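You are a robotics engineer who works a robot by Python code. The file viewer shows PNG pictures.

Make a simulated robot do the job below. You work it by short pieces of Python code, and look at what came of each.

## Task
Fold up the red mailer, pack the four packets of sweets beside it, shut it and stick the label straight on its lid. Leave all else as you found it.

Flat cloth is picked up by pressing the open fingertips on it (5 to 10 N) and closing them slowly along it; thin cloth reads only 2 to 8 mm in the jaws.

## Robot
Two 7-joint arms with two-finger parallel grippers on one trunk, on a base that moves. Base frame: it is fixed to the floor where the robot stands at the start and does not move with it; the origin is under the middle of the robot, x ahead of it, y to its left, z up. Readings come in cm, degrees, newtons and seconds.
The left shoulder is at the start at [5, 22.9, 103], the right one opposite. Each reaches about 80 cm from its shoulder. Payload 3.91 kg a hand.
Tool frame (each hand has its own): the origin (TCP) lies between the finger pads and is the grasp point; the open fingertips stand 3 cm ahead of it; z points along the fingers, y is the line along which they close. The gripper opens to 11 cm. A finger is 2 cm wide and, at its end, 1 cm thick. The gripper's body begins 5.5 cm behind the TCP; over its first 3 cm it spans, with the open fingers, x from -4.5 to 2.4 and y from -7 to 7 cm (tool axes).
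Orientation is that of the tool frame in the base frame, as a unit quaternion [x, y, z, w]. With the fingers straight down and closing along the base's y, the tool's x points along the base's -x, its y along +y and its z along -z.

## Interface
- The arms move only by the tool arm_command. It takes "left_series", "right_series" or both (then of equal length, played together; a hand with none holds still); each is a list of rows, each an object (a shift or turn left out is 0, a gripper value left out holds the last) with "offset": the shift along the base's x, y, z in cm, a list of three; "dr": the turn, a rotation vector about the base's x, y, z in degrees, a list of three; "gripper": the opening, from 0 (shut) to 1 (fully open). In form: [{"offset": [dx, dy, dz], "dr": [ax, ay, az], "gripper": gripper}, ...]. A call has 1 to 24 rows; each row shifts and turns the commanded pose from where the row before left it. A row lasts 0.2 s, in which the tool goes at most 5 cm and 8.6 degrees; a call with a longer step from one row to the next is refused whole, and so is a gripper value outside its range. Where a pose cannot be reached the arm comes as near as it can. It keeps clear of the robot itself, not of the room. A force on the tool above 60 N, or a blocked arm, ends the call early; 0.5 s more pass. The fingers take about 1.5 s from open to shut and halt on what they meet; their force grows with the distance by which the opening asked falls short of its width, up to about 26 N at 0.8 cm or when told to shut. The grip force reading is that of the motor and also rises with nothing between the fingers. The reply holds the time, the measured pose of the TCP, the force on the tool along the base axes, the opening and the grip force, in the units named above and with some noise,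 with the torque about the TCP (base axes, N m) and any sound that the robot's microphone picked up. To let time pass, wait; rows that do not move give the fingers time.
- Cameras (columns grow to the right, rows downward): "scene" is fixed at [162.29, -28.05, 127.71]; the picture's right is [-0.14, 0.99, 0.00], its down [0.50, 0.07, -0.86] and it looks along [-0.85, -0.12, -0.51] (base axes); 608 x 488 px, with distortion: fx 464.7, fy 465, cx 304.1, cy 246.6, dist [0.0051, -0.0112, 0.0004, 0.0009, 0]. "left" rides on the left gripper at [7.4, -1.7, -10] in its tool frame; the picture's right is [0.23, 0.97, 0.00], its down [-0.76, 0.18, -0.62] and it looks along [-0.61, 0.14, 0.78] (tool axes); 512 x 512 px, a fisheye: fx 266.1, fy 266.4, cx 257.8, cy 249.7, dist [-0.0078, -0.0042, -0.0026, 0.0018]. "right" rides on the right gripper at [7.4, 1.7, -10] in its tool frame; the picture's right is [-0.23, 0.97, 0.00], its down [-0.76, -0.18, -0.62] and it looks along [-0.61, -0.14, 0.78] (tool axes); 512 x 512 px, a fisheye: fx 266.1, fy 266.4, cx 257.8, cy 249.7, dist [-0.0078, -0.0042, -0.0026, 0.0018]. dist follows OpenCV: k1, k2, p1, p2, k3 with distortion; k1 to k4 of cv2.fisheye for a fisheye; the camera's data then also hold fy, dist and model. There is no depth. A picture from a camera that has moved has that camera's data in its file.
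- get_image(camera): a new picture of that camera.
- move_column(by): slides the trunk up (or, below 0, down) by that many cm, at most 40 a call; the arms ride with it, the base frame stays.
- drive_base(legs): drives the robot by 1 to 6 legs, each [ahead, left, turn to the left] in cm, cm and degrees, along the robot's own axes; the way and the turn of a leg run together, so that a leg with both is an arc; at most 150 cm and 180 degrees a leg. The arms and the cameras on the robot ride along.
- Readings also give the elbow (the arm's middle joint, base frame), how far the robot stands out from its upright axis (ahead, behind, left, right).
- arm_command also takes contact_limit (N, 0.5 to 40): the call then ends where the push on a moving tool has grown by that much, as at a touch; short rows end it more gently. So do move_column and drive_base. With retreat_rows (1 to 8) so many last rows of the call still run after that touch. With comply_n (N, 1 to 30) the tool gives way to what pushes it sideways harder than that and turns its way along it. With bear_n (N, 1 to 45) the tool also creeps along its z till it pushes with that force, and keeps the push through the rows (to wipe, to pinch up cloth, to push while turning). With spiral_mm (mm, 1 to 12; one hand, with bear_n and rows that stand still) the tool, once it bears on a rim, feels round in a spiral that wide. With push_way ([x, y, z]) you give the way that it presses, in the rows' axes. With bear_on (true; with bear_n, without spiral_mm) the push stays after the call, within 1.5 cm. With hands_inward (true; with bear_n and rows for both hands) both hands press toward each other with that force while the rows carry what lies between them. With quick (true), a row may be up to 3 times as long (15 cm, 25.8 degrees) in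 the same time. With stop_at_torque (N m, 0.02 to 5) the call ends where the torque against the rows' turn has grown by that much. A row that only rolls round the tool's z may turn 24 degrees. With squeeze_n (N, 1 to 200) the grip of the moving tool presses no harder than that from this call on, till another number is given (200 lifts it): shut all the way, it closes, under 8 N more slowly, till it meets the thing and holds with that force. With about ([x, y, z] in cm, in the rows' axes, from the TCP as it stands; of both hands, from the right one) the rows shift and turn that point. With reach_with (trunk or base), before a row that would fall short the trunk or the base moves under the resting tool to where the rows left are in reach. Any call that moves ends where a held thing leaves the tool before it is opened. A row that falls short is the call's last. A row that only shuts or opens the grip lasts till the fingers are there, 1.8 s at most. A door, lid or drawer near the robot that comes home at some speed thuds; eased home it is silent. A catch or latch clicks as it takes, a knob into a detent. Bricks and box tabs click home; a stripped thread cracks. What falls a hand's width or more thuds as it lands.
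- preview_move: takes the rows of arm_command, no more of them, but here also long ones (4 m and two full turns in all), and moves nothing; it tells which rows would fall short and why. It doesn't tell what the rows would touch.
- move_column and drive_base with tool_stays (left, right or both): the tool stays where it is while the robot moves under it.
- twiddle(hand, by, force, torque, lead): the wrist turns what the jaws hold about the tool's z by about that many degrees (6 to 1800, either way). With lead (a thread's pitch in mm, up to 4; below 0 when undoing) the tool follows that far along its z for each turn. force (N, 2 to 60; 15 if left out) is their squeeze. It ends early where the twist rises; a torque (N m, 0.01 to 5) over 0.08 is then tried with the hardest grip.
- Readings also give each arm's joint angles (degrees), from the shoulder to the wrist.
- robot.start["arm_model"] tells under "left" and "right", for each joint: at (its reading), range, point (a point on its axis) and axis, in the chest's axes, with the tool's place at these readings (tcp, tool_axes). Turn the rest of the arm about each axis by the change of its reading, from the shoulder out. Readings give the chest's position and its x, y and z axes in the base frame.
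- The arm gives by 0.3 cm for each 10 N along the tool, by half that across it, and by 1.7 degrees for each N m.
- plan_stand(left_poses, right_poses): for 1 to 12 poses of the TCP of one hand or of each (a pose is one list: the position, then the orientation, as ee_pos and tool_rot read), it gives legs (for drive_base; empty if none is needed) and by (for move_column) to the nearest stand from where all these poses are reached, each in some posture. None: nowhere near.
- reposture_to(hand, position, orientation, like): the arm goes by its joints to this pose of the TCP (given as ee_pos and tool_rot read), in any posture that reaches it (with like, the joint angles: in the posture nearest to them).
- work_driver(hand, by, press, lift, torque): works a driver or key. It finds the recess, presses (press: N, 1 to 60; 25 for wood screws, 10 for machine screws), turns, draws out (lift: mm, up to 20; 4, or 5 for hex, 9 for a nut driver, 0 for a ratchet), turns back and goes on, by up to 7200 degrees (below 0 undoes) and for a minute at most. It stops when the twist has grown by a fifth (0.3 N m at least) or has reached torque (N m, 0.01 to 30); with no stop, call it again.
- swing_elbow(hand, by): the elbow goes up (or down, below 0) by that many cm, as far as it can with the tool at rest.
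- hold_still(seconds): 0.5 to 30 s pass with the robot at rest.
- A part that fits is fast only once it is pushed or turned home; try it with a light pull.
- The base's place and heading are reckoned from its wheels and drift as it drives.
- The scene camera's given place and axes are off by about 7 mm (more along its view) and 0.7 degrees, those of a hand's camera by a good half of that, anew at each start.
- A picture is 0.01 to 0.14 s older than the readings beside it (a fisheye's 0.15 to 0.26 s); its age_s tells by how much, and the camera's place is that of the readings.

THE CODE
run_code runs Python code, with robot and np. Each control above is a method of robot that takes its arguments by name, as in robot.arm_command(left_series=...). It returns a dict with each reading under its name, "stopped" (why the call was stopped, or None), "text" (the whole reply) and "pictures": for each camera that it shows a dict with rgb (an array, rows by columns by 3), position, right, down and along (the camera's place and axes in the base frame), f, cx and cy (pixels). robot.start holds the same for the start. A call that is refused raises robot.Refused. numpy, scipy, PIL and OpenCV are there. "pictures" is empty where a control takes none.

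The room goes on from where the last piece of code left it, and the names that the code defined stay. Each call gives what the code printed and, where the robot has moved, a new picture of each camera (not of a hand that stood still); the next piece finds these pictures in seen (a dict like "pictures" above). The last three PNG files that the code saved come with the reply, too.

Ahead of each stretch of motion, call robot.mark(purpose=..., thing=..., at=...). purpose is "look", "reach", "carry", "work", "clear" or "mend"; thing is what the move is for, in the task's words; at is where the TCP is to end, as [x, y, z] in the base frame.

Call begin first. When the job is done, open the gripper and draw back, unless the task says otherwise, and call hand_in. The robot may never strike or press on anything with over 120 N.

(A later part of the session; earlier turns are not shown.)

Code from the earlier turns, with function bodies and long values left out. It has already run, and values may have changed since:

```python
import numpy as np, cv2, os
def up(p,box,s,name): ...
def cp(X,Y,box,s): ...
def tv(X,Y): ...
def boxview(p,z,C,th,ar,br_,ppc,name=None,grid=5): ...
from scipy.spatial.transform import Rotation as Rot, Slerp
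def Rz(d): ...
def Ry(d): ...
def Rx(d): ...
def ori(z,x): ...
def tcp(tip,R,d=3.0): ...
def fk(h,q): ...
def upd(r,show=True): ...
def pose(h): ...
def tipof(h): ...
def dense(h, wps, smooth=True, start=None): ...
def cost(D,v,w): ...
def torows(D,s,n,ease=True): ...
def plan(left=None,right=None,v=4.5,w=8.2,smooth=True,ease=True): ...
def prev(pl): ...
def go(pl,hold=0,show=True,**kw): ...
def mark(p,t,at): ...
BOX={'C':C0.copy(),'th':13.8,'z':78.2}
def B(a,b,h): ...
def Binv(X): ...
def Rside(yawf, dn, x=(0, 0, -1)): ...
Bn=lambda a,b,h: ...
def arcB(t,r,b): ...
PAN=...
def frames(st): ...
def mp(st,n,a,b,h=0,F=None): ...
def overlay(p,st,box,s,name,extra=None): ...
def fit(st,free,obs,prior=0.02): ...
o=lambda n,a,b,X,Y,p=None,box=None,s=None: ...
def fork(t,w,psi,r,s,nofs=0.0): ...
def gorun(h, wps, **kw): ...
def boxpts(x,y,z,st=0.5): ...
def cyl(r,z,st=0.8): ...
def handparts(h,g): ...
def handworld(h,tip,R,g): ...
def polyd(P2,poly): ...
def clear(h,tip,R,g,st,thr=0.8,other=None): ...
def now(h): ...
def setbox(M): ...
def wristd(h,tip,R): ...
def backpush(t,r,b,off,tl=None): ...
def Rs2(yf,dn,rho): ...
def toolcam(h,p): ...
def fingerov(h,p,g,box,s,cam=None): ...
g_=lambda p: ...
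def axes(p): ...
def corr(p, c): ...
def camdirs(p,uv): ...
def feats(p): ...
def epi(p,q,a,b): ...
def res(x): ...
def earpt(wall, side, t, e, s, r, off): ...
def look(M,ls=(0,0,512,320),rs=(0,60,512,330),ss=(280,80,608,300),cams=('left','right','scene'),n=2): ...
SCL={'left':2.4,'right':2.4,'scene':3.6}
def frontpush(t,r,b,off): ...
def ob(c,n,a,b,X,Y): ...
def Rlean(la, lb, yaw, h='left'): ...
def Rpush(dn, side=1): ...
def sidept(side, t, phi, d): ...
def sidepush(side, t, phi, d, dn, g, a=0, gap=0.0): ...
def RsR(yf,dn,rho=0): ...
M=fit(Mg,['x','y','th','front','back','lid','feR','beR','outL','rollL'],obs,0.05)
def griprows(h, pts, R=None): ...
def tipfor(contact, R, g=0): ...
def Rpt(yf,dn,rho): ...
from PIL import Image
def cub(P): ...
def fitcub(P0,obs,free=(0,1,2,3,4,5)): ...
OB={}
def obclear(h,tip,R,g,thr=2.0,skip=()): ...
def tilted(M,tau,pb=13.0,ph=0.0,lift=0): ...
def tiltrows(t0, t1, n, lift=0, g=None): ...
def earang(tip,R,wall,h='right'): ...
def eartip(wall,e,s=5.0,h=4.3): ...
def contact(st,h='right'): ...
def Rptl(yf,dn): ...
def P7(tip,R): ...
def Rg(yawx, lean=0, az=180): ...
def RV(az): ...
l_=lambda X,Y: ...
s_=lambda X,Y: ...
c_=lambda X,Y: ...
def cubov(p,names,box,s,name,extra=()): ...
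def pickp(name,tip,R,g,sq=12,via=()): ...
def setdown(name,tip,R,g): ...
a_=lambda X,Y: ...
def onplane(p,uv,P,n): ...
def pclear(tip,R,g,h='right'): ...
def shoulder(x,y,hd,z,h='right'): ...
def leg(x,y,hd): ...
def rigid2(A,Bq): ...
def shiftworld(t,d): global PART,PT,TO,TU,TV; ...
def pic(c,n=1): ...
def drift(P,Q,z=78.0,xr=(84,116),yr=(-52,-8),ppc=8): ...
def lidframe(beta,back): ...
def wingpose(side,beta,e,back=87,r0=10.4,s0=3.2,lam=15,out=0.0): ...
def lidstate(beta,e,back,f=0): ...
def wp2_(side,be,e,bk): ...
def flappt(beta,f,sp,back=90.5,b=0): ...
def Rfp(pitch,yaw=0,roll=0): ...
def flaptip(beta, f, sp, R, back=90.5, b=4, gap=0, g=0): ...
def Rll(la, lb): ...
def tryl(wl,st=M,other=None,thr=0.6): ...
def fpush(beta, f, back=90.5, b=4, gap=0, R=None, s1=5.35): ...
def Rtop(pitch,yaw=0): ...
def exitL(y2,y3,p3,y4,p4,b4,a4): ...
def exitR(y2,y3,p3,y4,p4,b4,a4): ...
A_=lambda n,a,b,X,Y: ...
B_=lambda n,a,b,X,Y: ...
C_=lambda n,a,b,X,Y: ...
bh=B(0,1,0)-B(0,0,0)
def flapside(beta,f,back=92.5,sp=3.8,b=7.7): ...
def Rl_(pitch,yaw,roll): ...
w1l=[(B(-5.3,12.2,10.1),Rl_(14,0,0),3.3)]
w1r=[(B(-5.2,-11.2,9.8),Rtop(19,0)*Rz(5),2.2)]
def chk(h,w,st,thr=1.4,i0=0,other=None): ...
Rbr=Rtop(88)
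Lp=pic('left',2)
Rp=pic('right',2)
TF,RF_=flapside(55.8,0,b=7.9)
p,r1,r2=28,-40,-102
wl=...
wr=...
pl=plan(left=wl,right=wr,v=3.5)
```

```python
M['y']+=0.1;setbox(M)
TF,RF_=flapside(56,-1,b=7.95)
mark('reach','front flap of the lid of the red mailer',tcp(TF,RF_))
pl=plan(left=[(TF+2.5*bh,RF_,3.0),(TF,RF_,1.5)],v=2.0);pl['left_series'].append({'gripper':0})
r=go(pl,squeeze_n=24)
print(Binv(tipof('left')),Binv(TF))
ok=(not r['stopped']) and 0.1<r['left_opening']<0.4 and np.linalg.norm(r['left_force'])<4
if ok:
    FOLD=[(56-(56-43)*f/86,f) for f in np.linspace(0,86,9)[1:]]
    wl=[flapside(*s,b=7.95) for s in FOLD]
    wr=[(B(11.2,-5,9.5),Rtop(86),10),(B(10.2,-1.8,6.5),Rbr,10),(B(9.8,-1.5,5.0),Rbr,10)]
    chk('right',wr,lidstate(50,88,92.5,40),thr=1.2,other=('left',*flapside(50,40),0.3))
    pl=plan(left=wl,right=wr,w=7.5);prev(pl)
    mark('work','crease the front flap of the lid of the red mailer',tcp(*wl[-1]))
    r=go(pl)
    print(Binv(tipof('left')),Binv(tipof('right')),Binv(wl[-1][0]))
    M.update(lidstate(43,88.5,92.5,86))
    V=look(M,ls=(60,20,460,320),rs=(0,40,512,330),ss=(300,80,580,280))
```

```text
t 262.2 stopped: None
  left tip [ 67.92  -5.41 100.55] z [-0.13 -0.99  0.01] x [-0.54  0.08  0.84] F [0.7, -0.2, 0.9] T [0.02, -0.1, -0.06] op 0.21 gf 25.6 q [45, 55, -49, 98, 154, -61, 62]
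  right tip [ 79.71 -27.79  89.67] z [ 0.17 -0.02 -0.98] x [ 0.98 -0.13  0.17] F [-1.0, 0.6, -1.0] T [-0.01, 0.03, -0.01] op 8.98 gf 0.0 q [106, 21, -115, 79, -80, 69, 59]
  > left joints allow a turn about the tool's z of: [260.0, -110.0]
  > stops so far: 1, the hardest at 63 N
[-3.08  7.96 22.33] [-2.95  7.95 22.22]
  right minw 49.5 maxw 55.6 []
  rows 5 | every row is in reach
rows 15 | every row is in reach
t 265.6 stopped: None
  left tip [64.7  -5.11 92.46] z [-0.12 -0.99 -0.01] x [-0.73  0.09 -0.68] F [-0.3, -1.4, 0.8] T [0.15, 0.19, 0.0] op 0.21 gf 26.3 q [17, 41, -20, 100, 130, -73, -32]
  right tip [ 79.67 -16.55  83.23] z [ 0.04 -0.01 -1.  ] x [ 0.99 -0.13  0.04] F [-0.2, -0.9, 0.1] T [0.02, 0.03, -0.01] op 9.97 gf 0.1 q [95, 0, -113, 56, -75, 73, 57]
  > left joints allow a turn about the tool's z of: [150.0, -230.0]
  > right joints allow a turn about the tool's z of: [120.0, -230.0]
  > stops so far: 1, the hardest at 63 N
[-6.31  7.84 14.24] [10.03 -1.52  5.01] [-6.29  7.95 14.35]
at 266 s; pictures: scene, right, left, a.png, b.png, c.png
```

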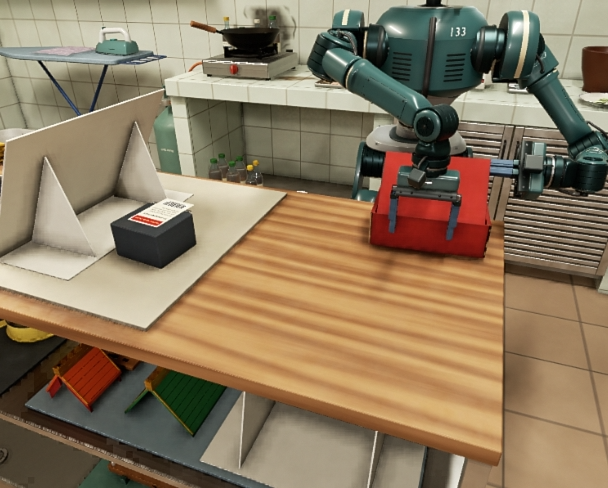

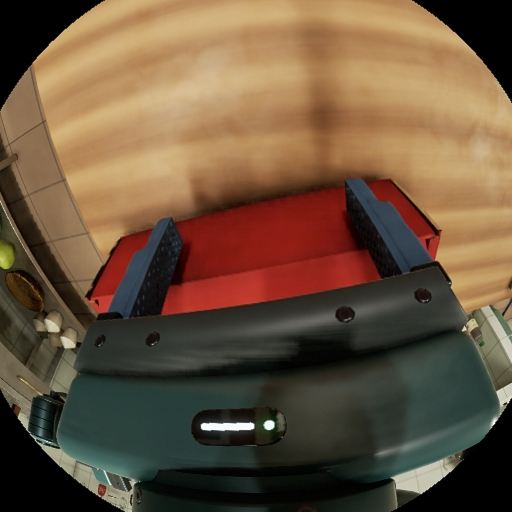

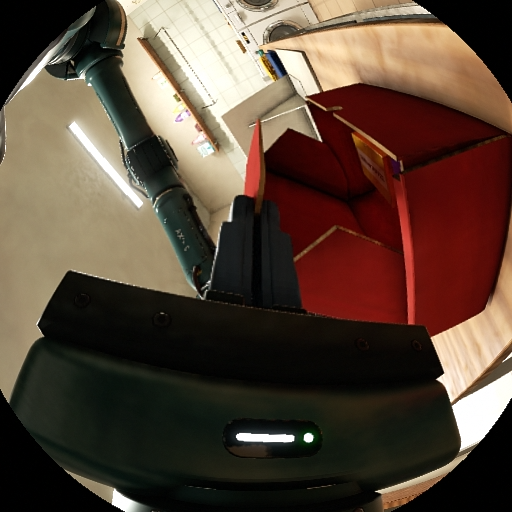

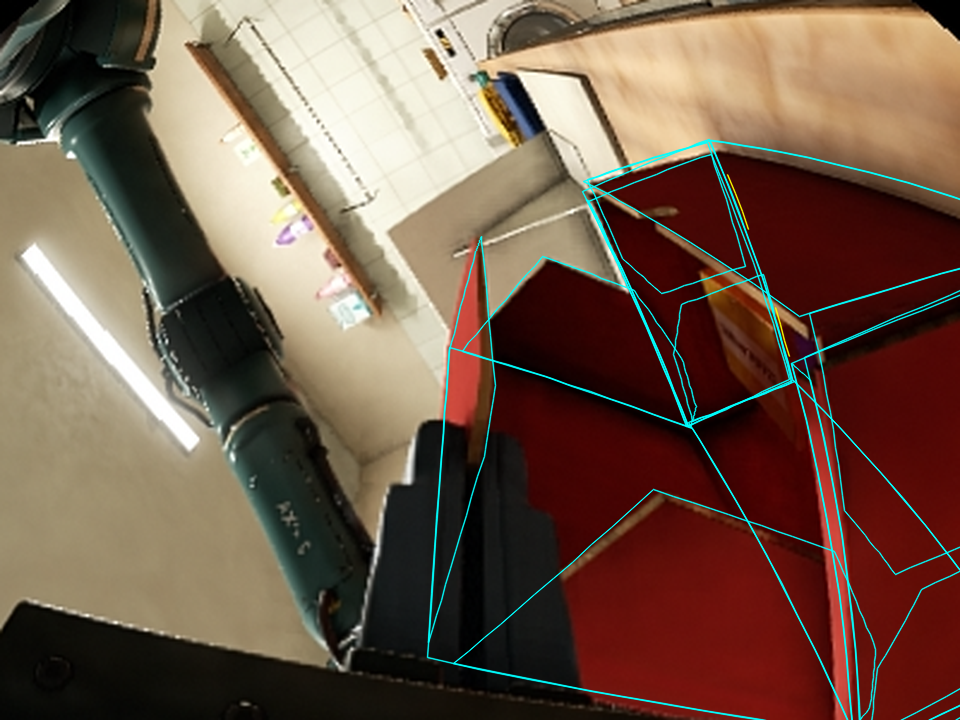

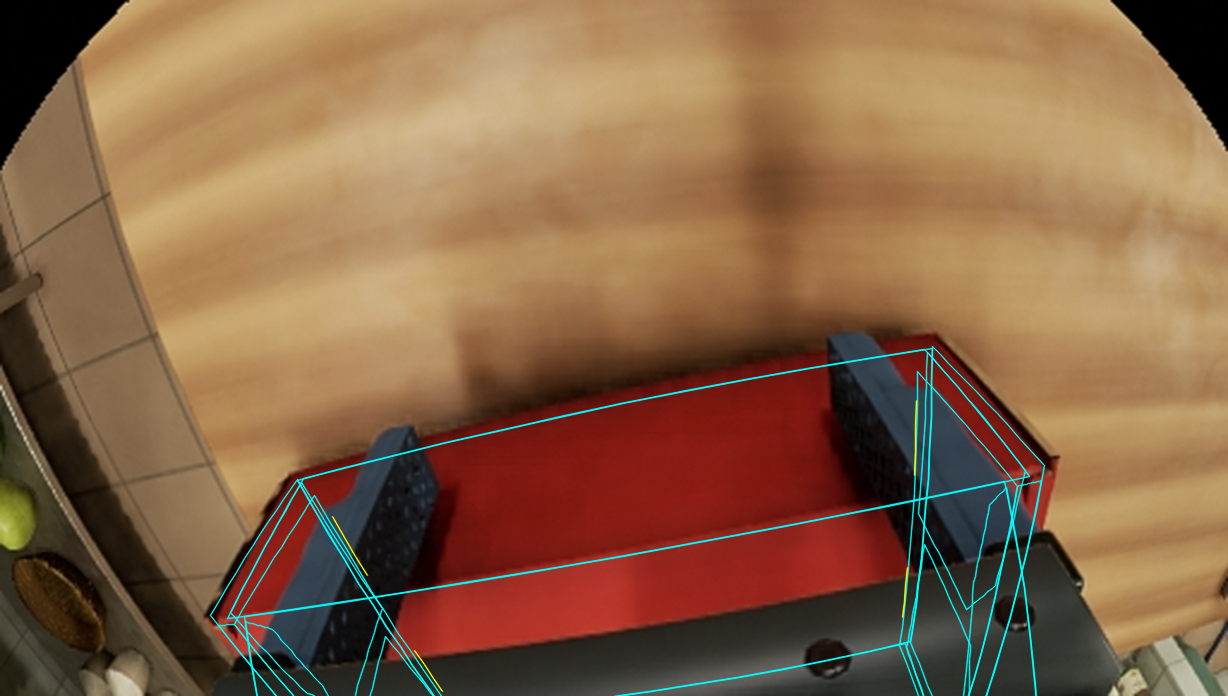

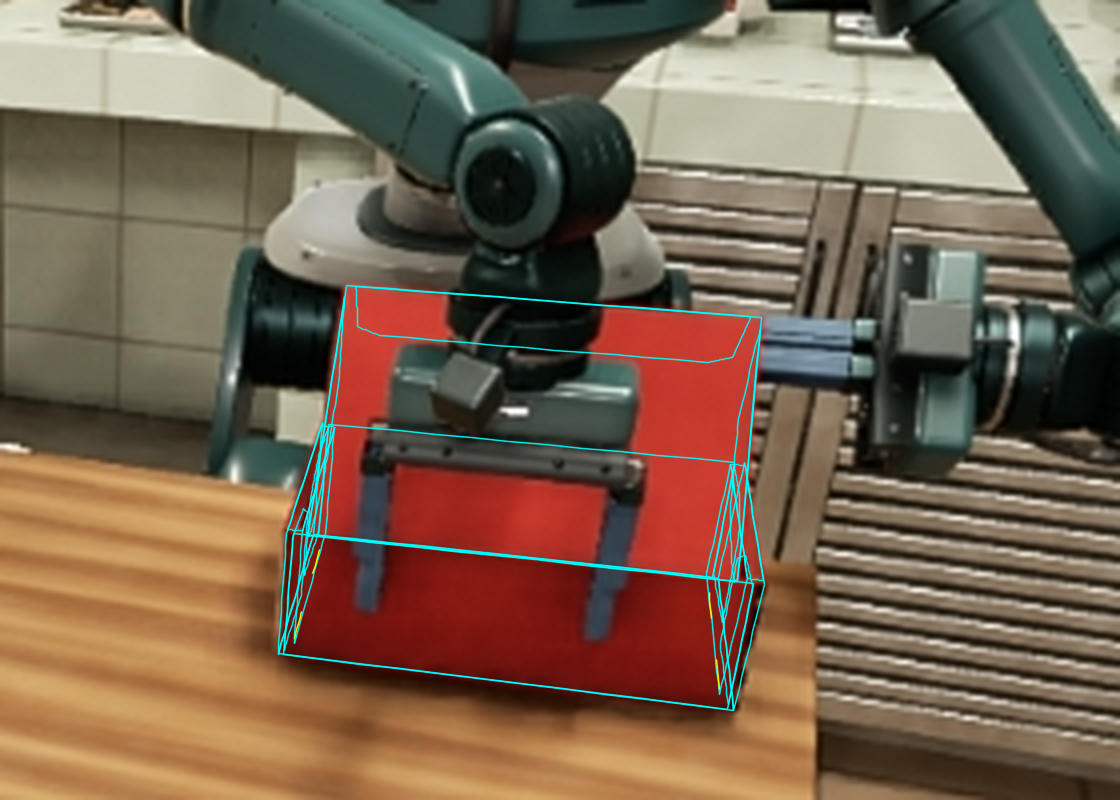

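```python
import inspect
print(PAN)
V=look(M,ls=(0,0,512,512),rs=(0,0,512,512))
print(SCL)
```

```text
{'base': (None, None, None, [(-7.4, -11.55), (7.4, -11.55), (7.4, 11.55), (-7.4, 11.55)]), 'front': ('base', (-7.4, 0), (0, 1), [(-7.4, -11.25), (-14.35, -11.25), (-14.35, 11.25), (-7.4, 11.25)]), 'back': ('base', (7.4, 0), (0, -1), [(7.4, -11.25), (14.45, -11.25), (14.45, 11.25), (7.4, 11.25)]), 'lid': ('back', (14.45, 0), (0, -1), [(14.45, -10.5), (28.85, -10.5), (28.85, 10.5), (14.45, 10.5)]), 'flap': ('lid', (28.85, 0), (0, -1), [(28.85, -10), (34.2, -10), (35.2, -8.8), (35.2, 8.8), (34.2, 10), (28.85, 10)]), 'feL': ('front', (0, 11.25), (1, 0), [(-7.65, 11.25), (-14.15, 11.25), (-13.95, 15.7), (-12.6, 18.25), (-7.65, 18.25)]), 'beL': ('back', (0, 11.25), (1, 0), [(7.65, 11.25), (14.2, 11.25), (14.0, 15.7), (12.7, 18.25), (7.65, 18.25)]), 'wingL': ('lid', (0, 10.5), (1, 0), [(14.6, 10.5), (14.9, 11.8), (17, 14.1), (21, 16.55), (26, 16.55), (28.2, 10.5)]), 'outL': ('base', (0, 11.55), (1, 0), [(-7.45, 11.55), (-7.45, 18.75), (7.45, 18.75), (7.45, 11.55)]), 'stripL': ('outL', (0, 18.75), (1, 0), [(-7, 18.75), (-7, 19.5), (7, 19.5), (7, 18.75)]), 'inL': ('stripL', (0, 19.5), (1, 0), [(-7, 19.5), (-6.85, 26.25), (6.85, 26.25), (7, 19.5)]), 'feR': ('front', (0, -11.25), (-1, 0), [(-7.65, -11.25), (-14.15, -11.25), (-13.95, -15.7), (-12.6, -18.25), (-7.65, -18.25)]), 'beR': ('back', (0, -11.25), (-1, 0), [(7.65, -11.25), (14.2, -11.25), (14.0, -15.7), (12.7, -18.25), (7.65, -18.25)]), 'wingR': ('lid', (0, -10.5), (-1, 0), [(14.6, -10.5), (14.9, -11.8), (17, -14.1), (21, -16.55), (26, -16.55), (28.2, -10.5)]), 'outR': ('base', (0, -11.55), (-1, 0), [(-7.45, -11.55), (-7.45, -18.75), (7.45, -18.75), (7.45, -11.55)]), 'stripR': ('outR', (0, -18.75), (-1, 0), [(-7, -18.75),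 (-7, -19.5), (7, -19.5), (7, -18.75)]), 'inR': ('stripR', (0, -19.5), (-1, 0), [(-7, -19.5), (-6.85, -26.25), (6.85, -26.25), (7, -19.5)])}
{'left': 2.4, 'right': 2.4, 'scene': 4}
at 266 s; pictures: a.png, b.png, c.png
```

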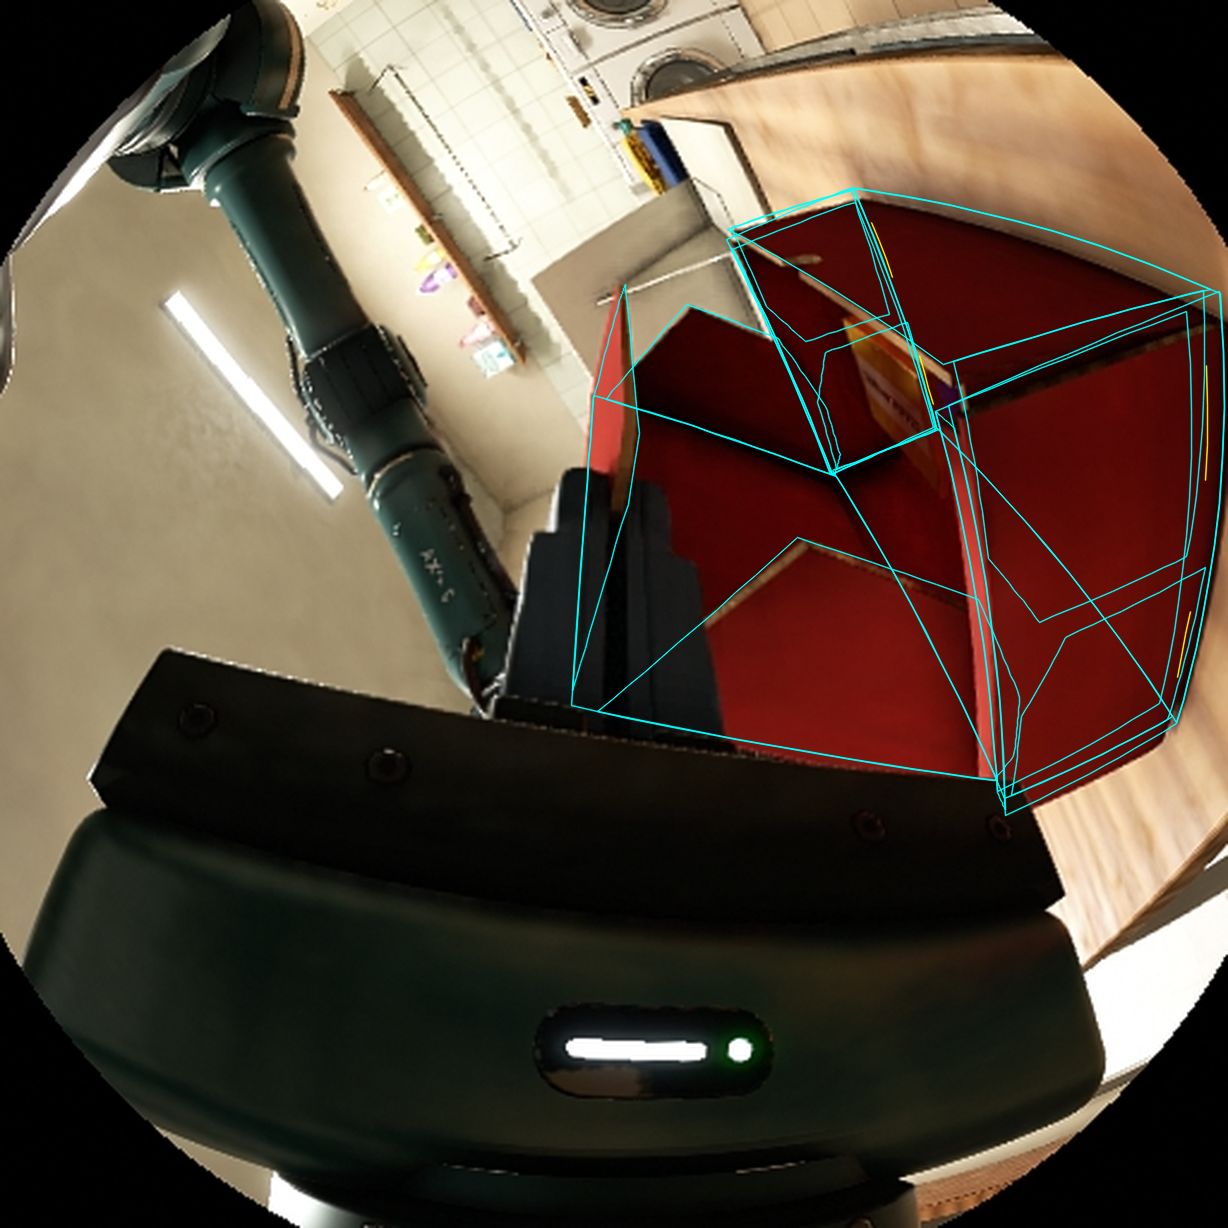

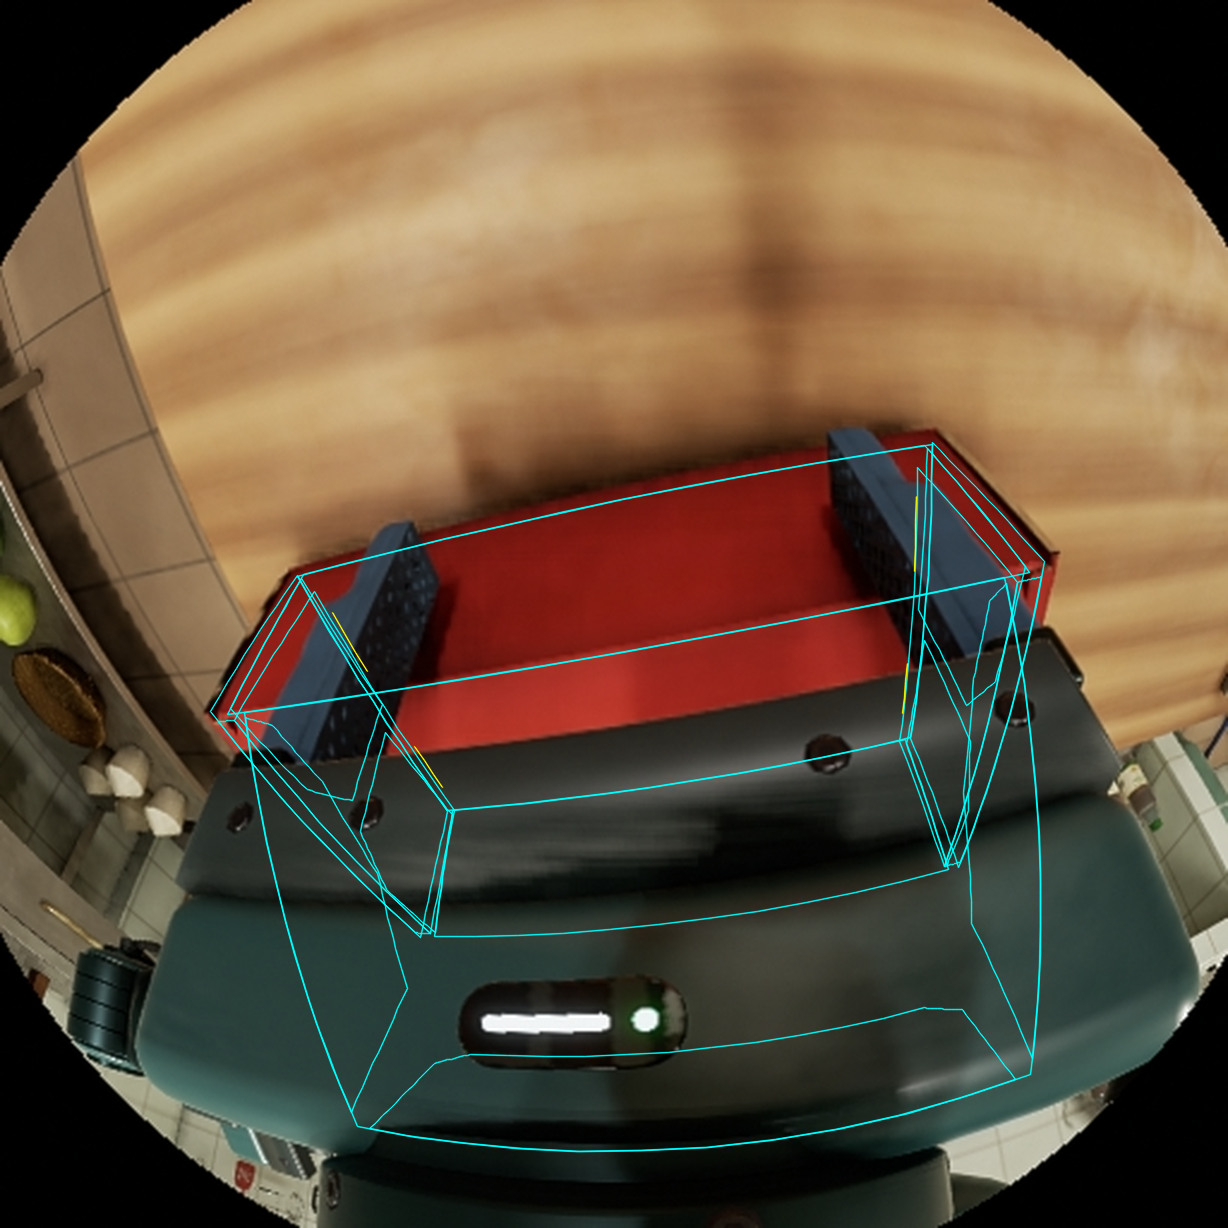

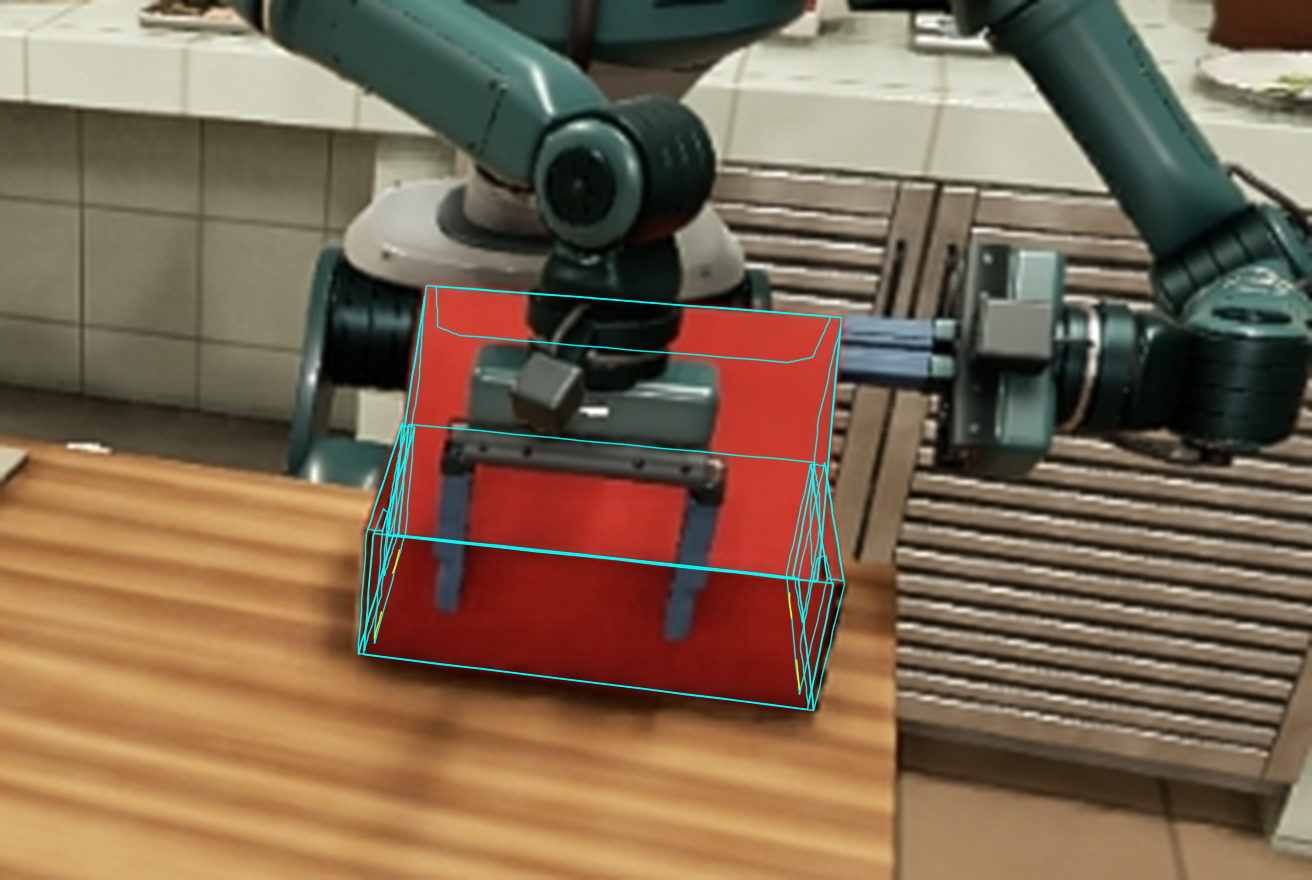

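```python
print({k:v for k,v in OB.items()})
print(BOX)
wl=[(*flapside(44,72,b=7.95),0),(*flapside(46,58,b=7.95),0),(*flapside(48,44,b=7.95),0)]
pl=plan(left=[(t,R,0) for t,R,g in wl],v=3,w=7)
prev(pl)
Rf=Rll(18,15)
for be,f in [(48,42),(42,42),(35,45),(34,55),(33.5,70),(33,85),(32,98),(30,107),(26,110),(21,108),(19,106)]:
    t,R,g=fpush(be,f,92.5,0.0,0,Rf);P,e,n=flappt(be,f,6.35,92.5)
    print(be,f,'tip',Binv(t).round(2),'flap tip',P.round(2),'wrist',wristd('left',t,R))
```

```text
{'purple': array([ 73.24, -58.96,  21.98,   8.64,   5.37,   1.72,  79.1 ]), 'brown': array([ 55.26, -58.25, -31.01,   8.44,   5.45,   1.8 ,  79.1 ]), 'yellow': array([101.87, -66.48,  84.37,   8.41,   5.45,   1.68,  79.1 ]), 'green': array([ 49.66, -79.51,  85.51,   8.58,   5.35,   1.89,  79.1 ]), 'disp': array([ 84.72, -69.65, -18.81,  10.79,  11.52,   7.12,  79.1 ])}
{'C': array([ 69.93, -13.71]), 'th': -7.580016471581522, 'z': 78.22}
rows 8 | every row is in reach
48 42 tip [-6.96  0.   19.01] flap tip [-8.86  0.   18.41] wrist 31.9
42 42 tip [-8.1  -0.   17.39] flap tip [-9.96  0.   16.68] wrist 30.6
35 45 tip [-9.19  0.   15.08] flap tip [-10.96   0.    14.2 ] wrist 29.3
34 55 tip [-9.18  0.   13.97] flap tip [-10.77   0.    12.82] wrist 29.2
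33.5 70 tip [-8.87 -0.   12.95] flap tip [-10.02   0.    11.21] wrist 29.5
33 85 tip [-8.32  0.   12.05] flap tip [-8.89  0.    9.88] wrist 30.0
32 98 tip [-7.71 -0.   11.3 ] flap tip [-7.7   0.    8.87] wrist 30.6
30 107 tip [-7.3  -0.   10.59] flap tip [-6.81  0.    8.06] wrist 31.0
26 110 tip [-7.32  0.    9.59] flap tip [-6.51  0.    7.04] wrist 31.1
21 108 tip [-7.63 -0.    8.41] flap tip [-6.68  0.    5.86] wrist 30.9
19 106 tip [-7.8  -0.    7.94] flap tip [-6.86  0.    5.39] wrist 30.8
at 266 s; pictures: scene
```

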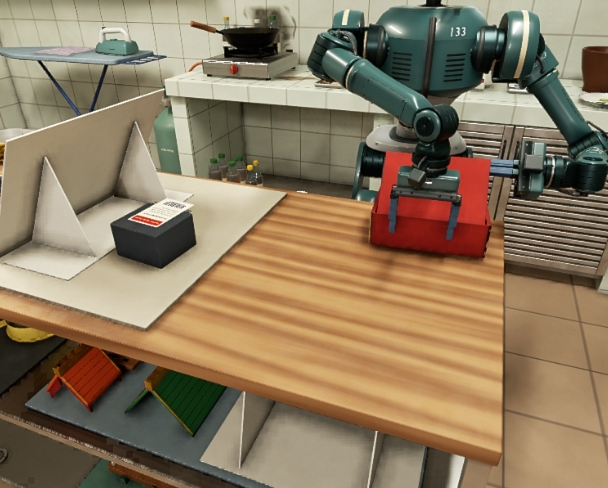

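```python
t3,R3=flapside(48,44,b=7.95)
mark('clear','front flap of the mailer',tcp(t3,R3))
pl=plan(left=[(*flapside(44,72,b=7.95),None),(*flapside(46,58,b=7.95),None),(t3,R3,None)],v=3,w=7.5)
rows=pl['left_series']
rows[-2]['gripper']=0.8/11; rows[-1]['gripper']=2.2/11
rows.append({'gripper':4.0/11})
r=go({'left_series':rows},squeeze_n=200)
st=lidstate(50,88.5,92.5,42)
V=look(st,ls=(60,20,512,360),cams=('left','scene'))
```

```text
t 267.7 stopped: None
  left tip [64.59 -4.87 96.4 ] z [-0.13 -0.99  0.01] x [-0.99  0.13  0.07] F [-0.2, 1.2, -1.0] T [-0.02, 0.01, 0.0] op 4.04 gf 0.1 q [23, 48, -27, 103, 140, -66, 14]
  right tip [ 79.37 -16.49  83.19] z [ 0.04 -0.01 -1.  ] x [ 0.99 -0.13  0.04] F [0.0, -0.2, -0.6] T [-0.01, 0.02, -0.03] op 9.97 gf 0.1 q [95, 0, -113, 56, -75, 73, 57]
  > left joints allow a turn about the tool's z of: [210.0, -170.0]
  > stops so far: 1, the hardest at 63 N
at 268 s; pictures: scene, left, a.png, c.png
```

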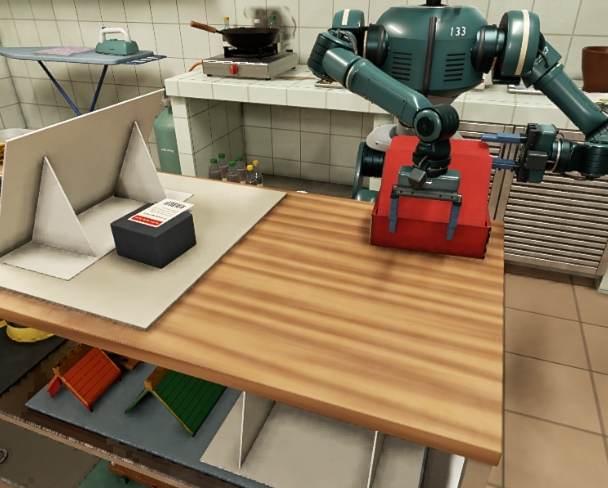

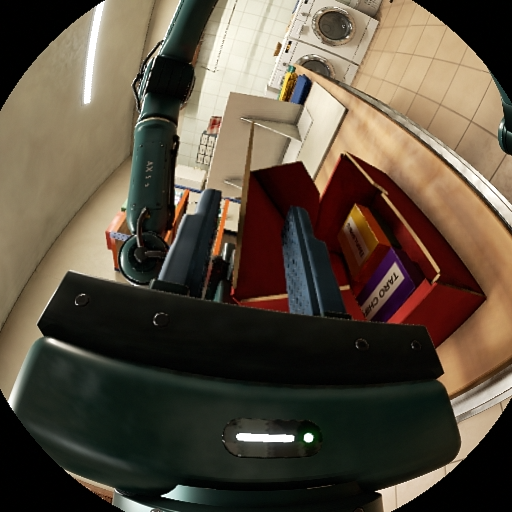

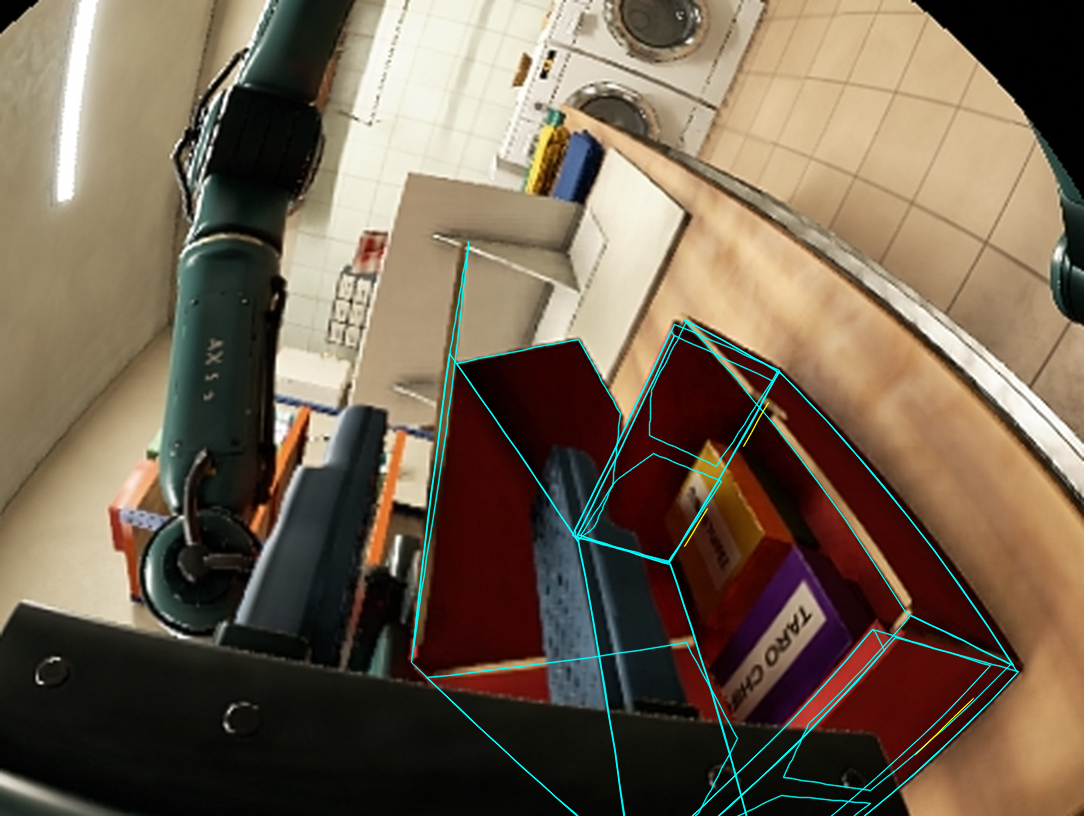

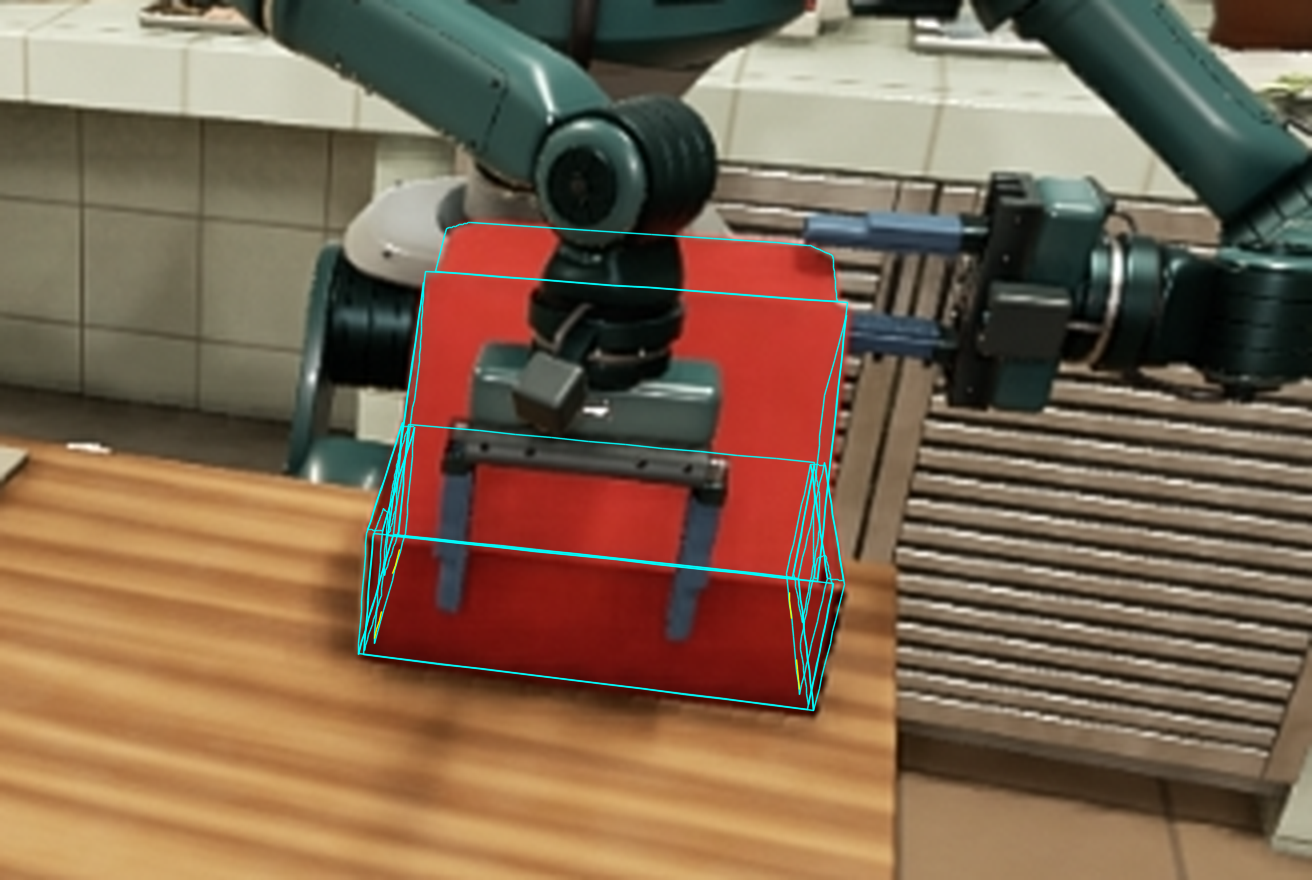

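```python
pL=pic('left',3);pR=pic('right',3)
im=np.array(up(pL,(300,130,500,330),5,'a.png')).astype(float)
Image.fromarray((255*(im/255)**0.7).astype(np.uint8)).save('a.png')
im=np.array(up(pR,(60,150,470,330),3,'b.png')).astype(float)
Image.fromarray((255*(im/255)**0.7).astype(np.uint8)).save('b.png')
```

```text
at 268 s; pictures: a.png, b.png
```

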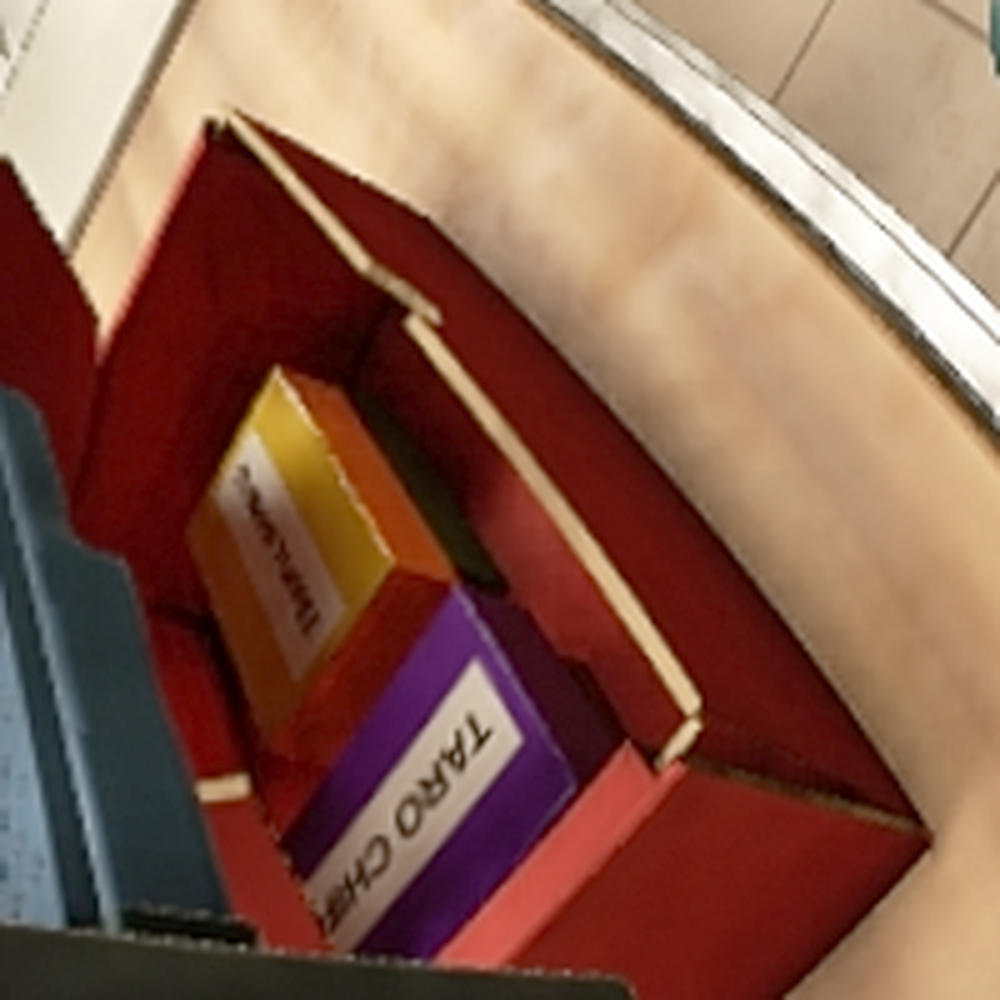

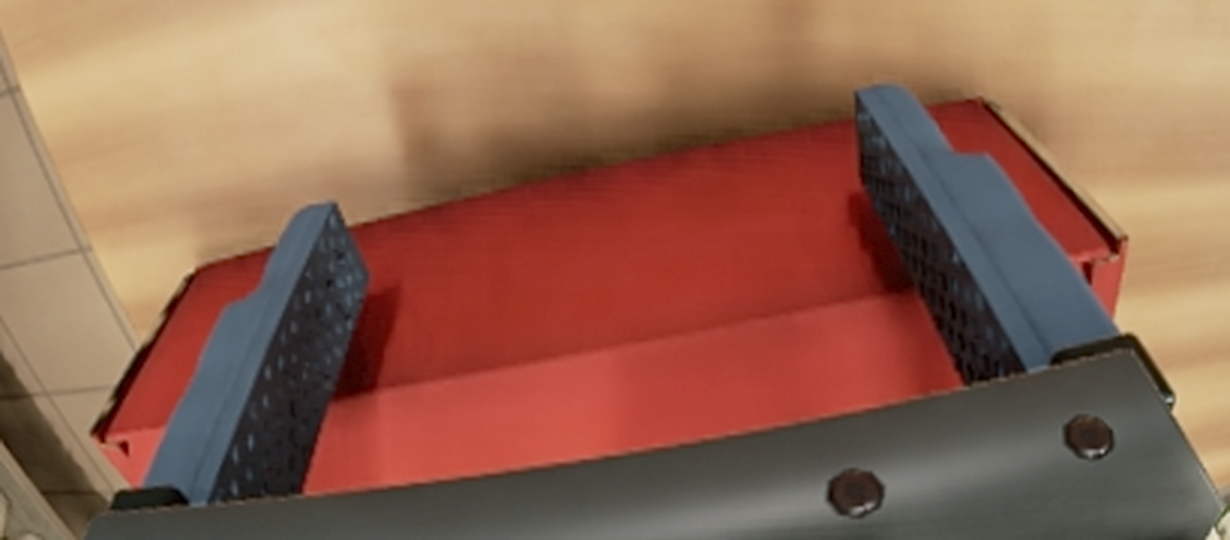

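```python
V={'left':pL,'left_v':((300,130),5),'right':pR,'right_v':((60,150),3)}
obs=[ob('right','base',7.45,11.65,190,270),ob('right','base',7.45,-11.65,985,97),ob('right','outL',7.45,18.75,90,435),ob('right','outR',7.45,-18.75,1127,238),
 ob('left','base',-7.45,11.65,932,838),ob('left','front',-14.35,11.25,695,708),ob('left','front',-14.35,-11.25,232,115),ob('left','base',-7.45,-11.65,428,215)]
st=lidstate(50,88.5,92.5,42)
s2=fit(st,['x','y','th','front','outL','outR'],obs)
print(Binv([s2['x'],s2['y'],s2['z']]))
s3=fit(st,['x','y','front'],obs[4:]);print(Binv([s3['x'],s3['y'],s3['z']]))
s4=fit(st,['x','y','th'],obs[:4]);print(Binv([s4['x'],s4['y'],s4['z']]))
```

```text
{'x': 69.98, 'y': -13.73, 'th': -6.87, 'front': 84.16, 'outL': 91.24, 'outR': 88.93} res [[-0.2, 0.4], [0.2, -0.1], [0.1, 1.1], [0.2, 1.7], [-1.5, 1.2], [0.1, -0.2], [-2.0, -0.0], [-2.3, 1.9]]
[ 0.06 -0.01  0.  ]
{'x': 69.68, 'y': -13.75, 'front': 85.57} res [[-0.1, 0.2], [0.2, 0.4], [-1.2, -1.7], [-0.8, -0.7]]
[-0.24 -0.07  0.  ]
{'x': 70.03, 'y': -13.84, 'th': -6.78} res [[0.3, -0.2], [1.2, -1.1], [-1.8, 1.0], [-0.2, 0.7]]
[ 0.12 -0.12  0.  ]
at 268 s; pictures: none, as the robot has not moved
```

```python
t0,R0=tipof('left'),pose('left')[1]
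M.update(x=69.9,y=-13.76,th=-7.0,front=85,lid=37.5,flap=42);setbox(M)
Rf=Rll(18,12)
st=lidstate(50,88.5,92.5,42)
p0=Binv(t0);print(p0)
sl=Slerp([0,1],Rot.concatenate([R0,Rf]))
tS=fpush(50,42,92.5,0.0,1.2,Rf)[0];print(Binv(tS))
wl=[(B(p0[0],11.5,p0[2]),R0,4.0),(B(p0[0]-0.1,13.3,p0[2]+1.0),sl(0.06),3.6),(B(p0[0]-0.2,13.0,p0[2]+4.0),sl(0.22),2.4),(B(-6.5,8,23.0),sl(0.55),0.9),(B(-6.5,2,22.4),sl(0.88),0),(tS,Rf,0)]
tR=B(8.55,-0.3,5.0);Rbr=Rtop(88)
oth=('right',tR,Rbr,10)
chk('left',wl,st,thr=1.6,other=oth)
seq=[(50,42),(43,42),(37,46),(34.5,56),(33.5,70),(33,85),(32,98),(30,107),(26,110),(21,108),(18,106)]
wp=[fpush(be,f,92.5,0.0,0,Rf) for be,f in seq]
for (be,f),w in zip(seq,wp):
    print(be,f,clear('left',w[0],w[1],0,lidstate(be,88.5,92.5,f),thr=1.2,other=oth))
prev(plan(left=wl+wp))
print(clear('right',tR,Rbr,10,st,thr=2.5))
```

```text
[-6.36  8.18 18.18]
[-6.38  0.   20.68]
  left minw 31.9 maxw 42.2 [(0, ['f-/flap 1.1']), (20, ['f-/flap 1.2']), (599, ['f+/flap 1.1', 'f-/flap 1.3'])]
  rows 12 | every row is in reach
50 42 ['f+/flap 0.0', 'f-/flap 0.1']
43 42 ['f+/flap 0.0', 'f-/flap 0.1']
37 46 ['f+/flap 0.0', 'f-/flap 0.1']
34.5 56 ['f+/flap 0.0', 'f-/flap 0.1']
33.5 70 ['f+/flap 0.0', 'f-/flap 0.1']
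33 85 ['f+/flap 0.0', 'f-/flap 0.0']
32 98 ['f+/flap 0.0', 'f-/flap 0.0']
30 107 ['f+/flap 0.0', 'f-/flap 0.0']
26 110 ['f+/flap 0.0', 'f-/flap 0.0']
21 108 ['f+/front 1.0', 'f+/flap 0.0', 'f-/flap 0.0']
18 106 ['f+/front 0.4', 'f+/flap 0.0', 'f-/front 0.6', 'f-/flap 0.0']
rows 15 | every row is in reach
['f+/back 0.1', 'f+/lid 0.2', 'f-/back 0.1', 'f-/lid 0.2', 'body/lid 1.5']
at 268 s; pictures: scene
```

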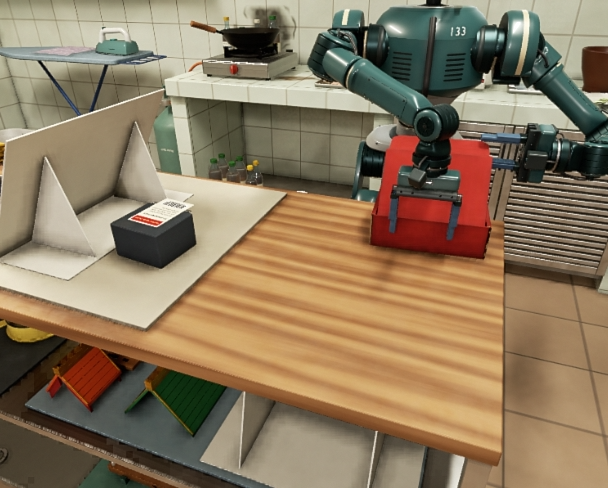

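```python
tR=B(8.6,-0.3,5.0)
mark('reach','front flap of the mailer',tcp(tS,Rf))
pl=plan(left=wl,right=[(tR,Rbr,None)],v=3.6,w=8)
r=go(pl)
V=look(st,ls=(0,0,512,340),rs=(60,150,470,330))
```

```text
t 270.7 stopped: None
  left tip [ 63.85 -13.15  98.77] z [ 0.28 -0.23 -0.93] x [-0.95  0.06 -0.29] F [0.4, 0.2, 0.6] T [-0.01, -0.02, 0.0] op 0.01 gf 20.1 q [82, 27, -65, 121, 77, -100, 86]
  right tip [ 78.54 -15.07  83.18] z [ 0.04 -0.   -1.  ] x [ 0.99 -0.12  0.04] F [0.3, -0.6, 0.6] T [0.03, 0.0, -0.03] op 9.97 gf 0.0 q [95, 0, -113, 58, -75, 72, 59]
  > left joints allow a turn about the tool's z of: [260.0, -90.0]
  > right joints allow a turn about the tool's z of: [120.0, -230.0]
  > stops so far: 1, the hardest at 63 N
at 271 s; pictures: scene, right, left, a.png, b.png, c.png
```

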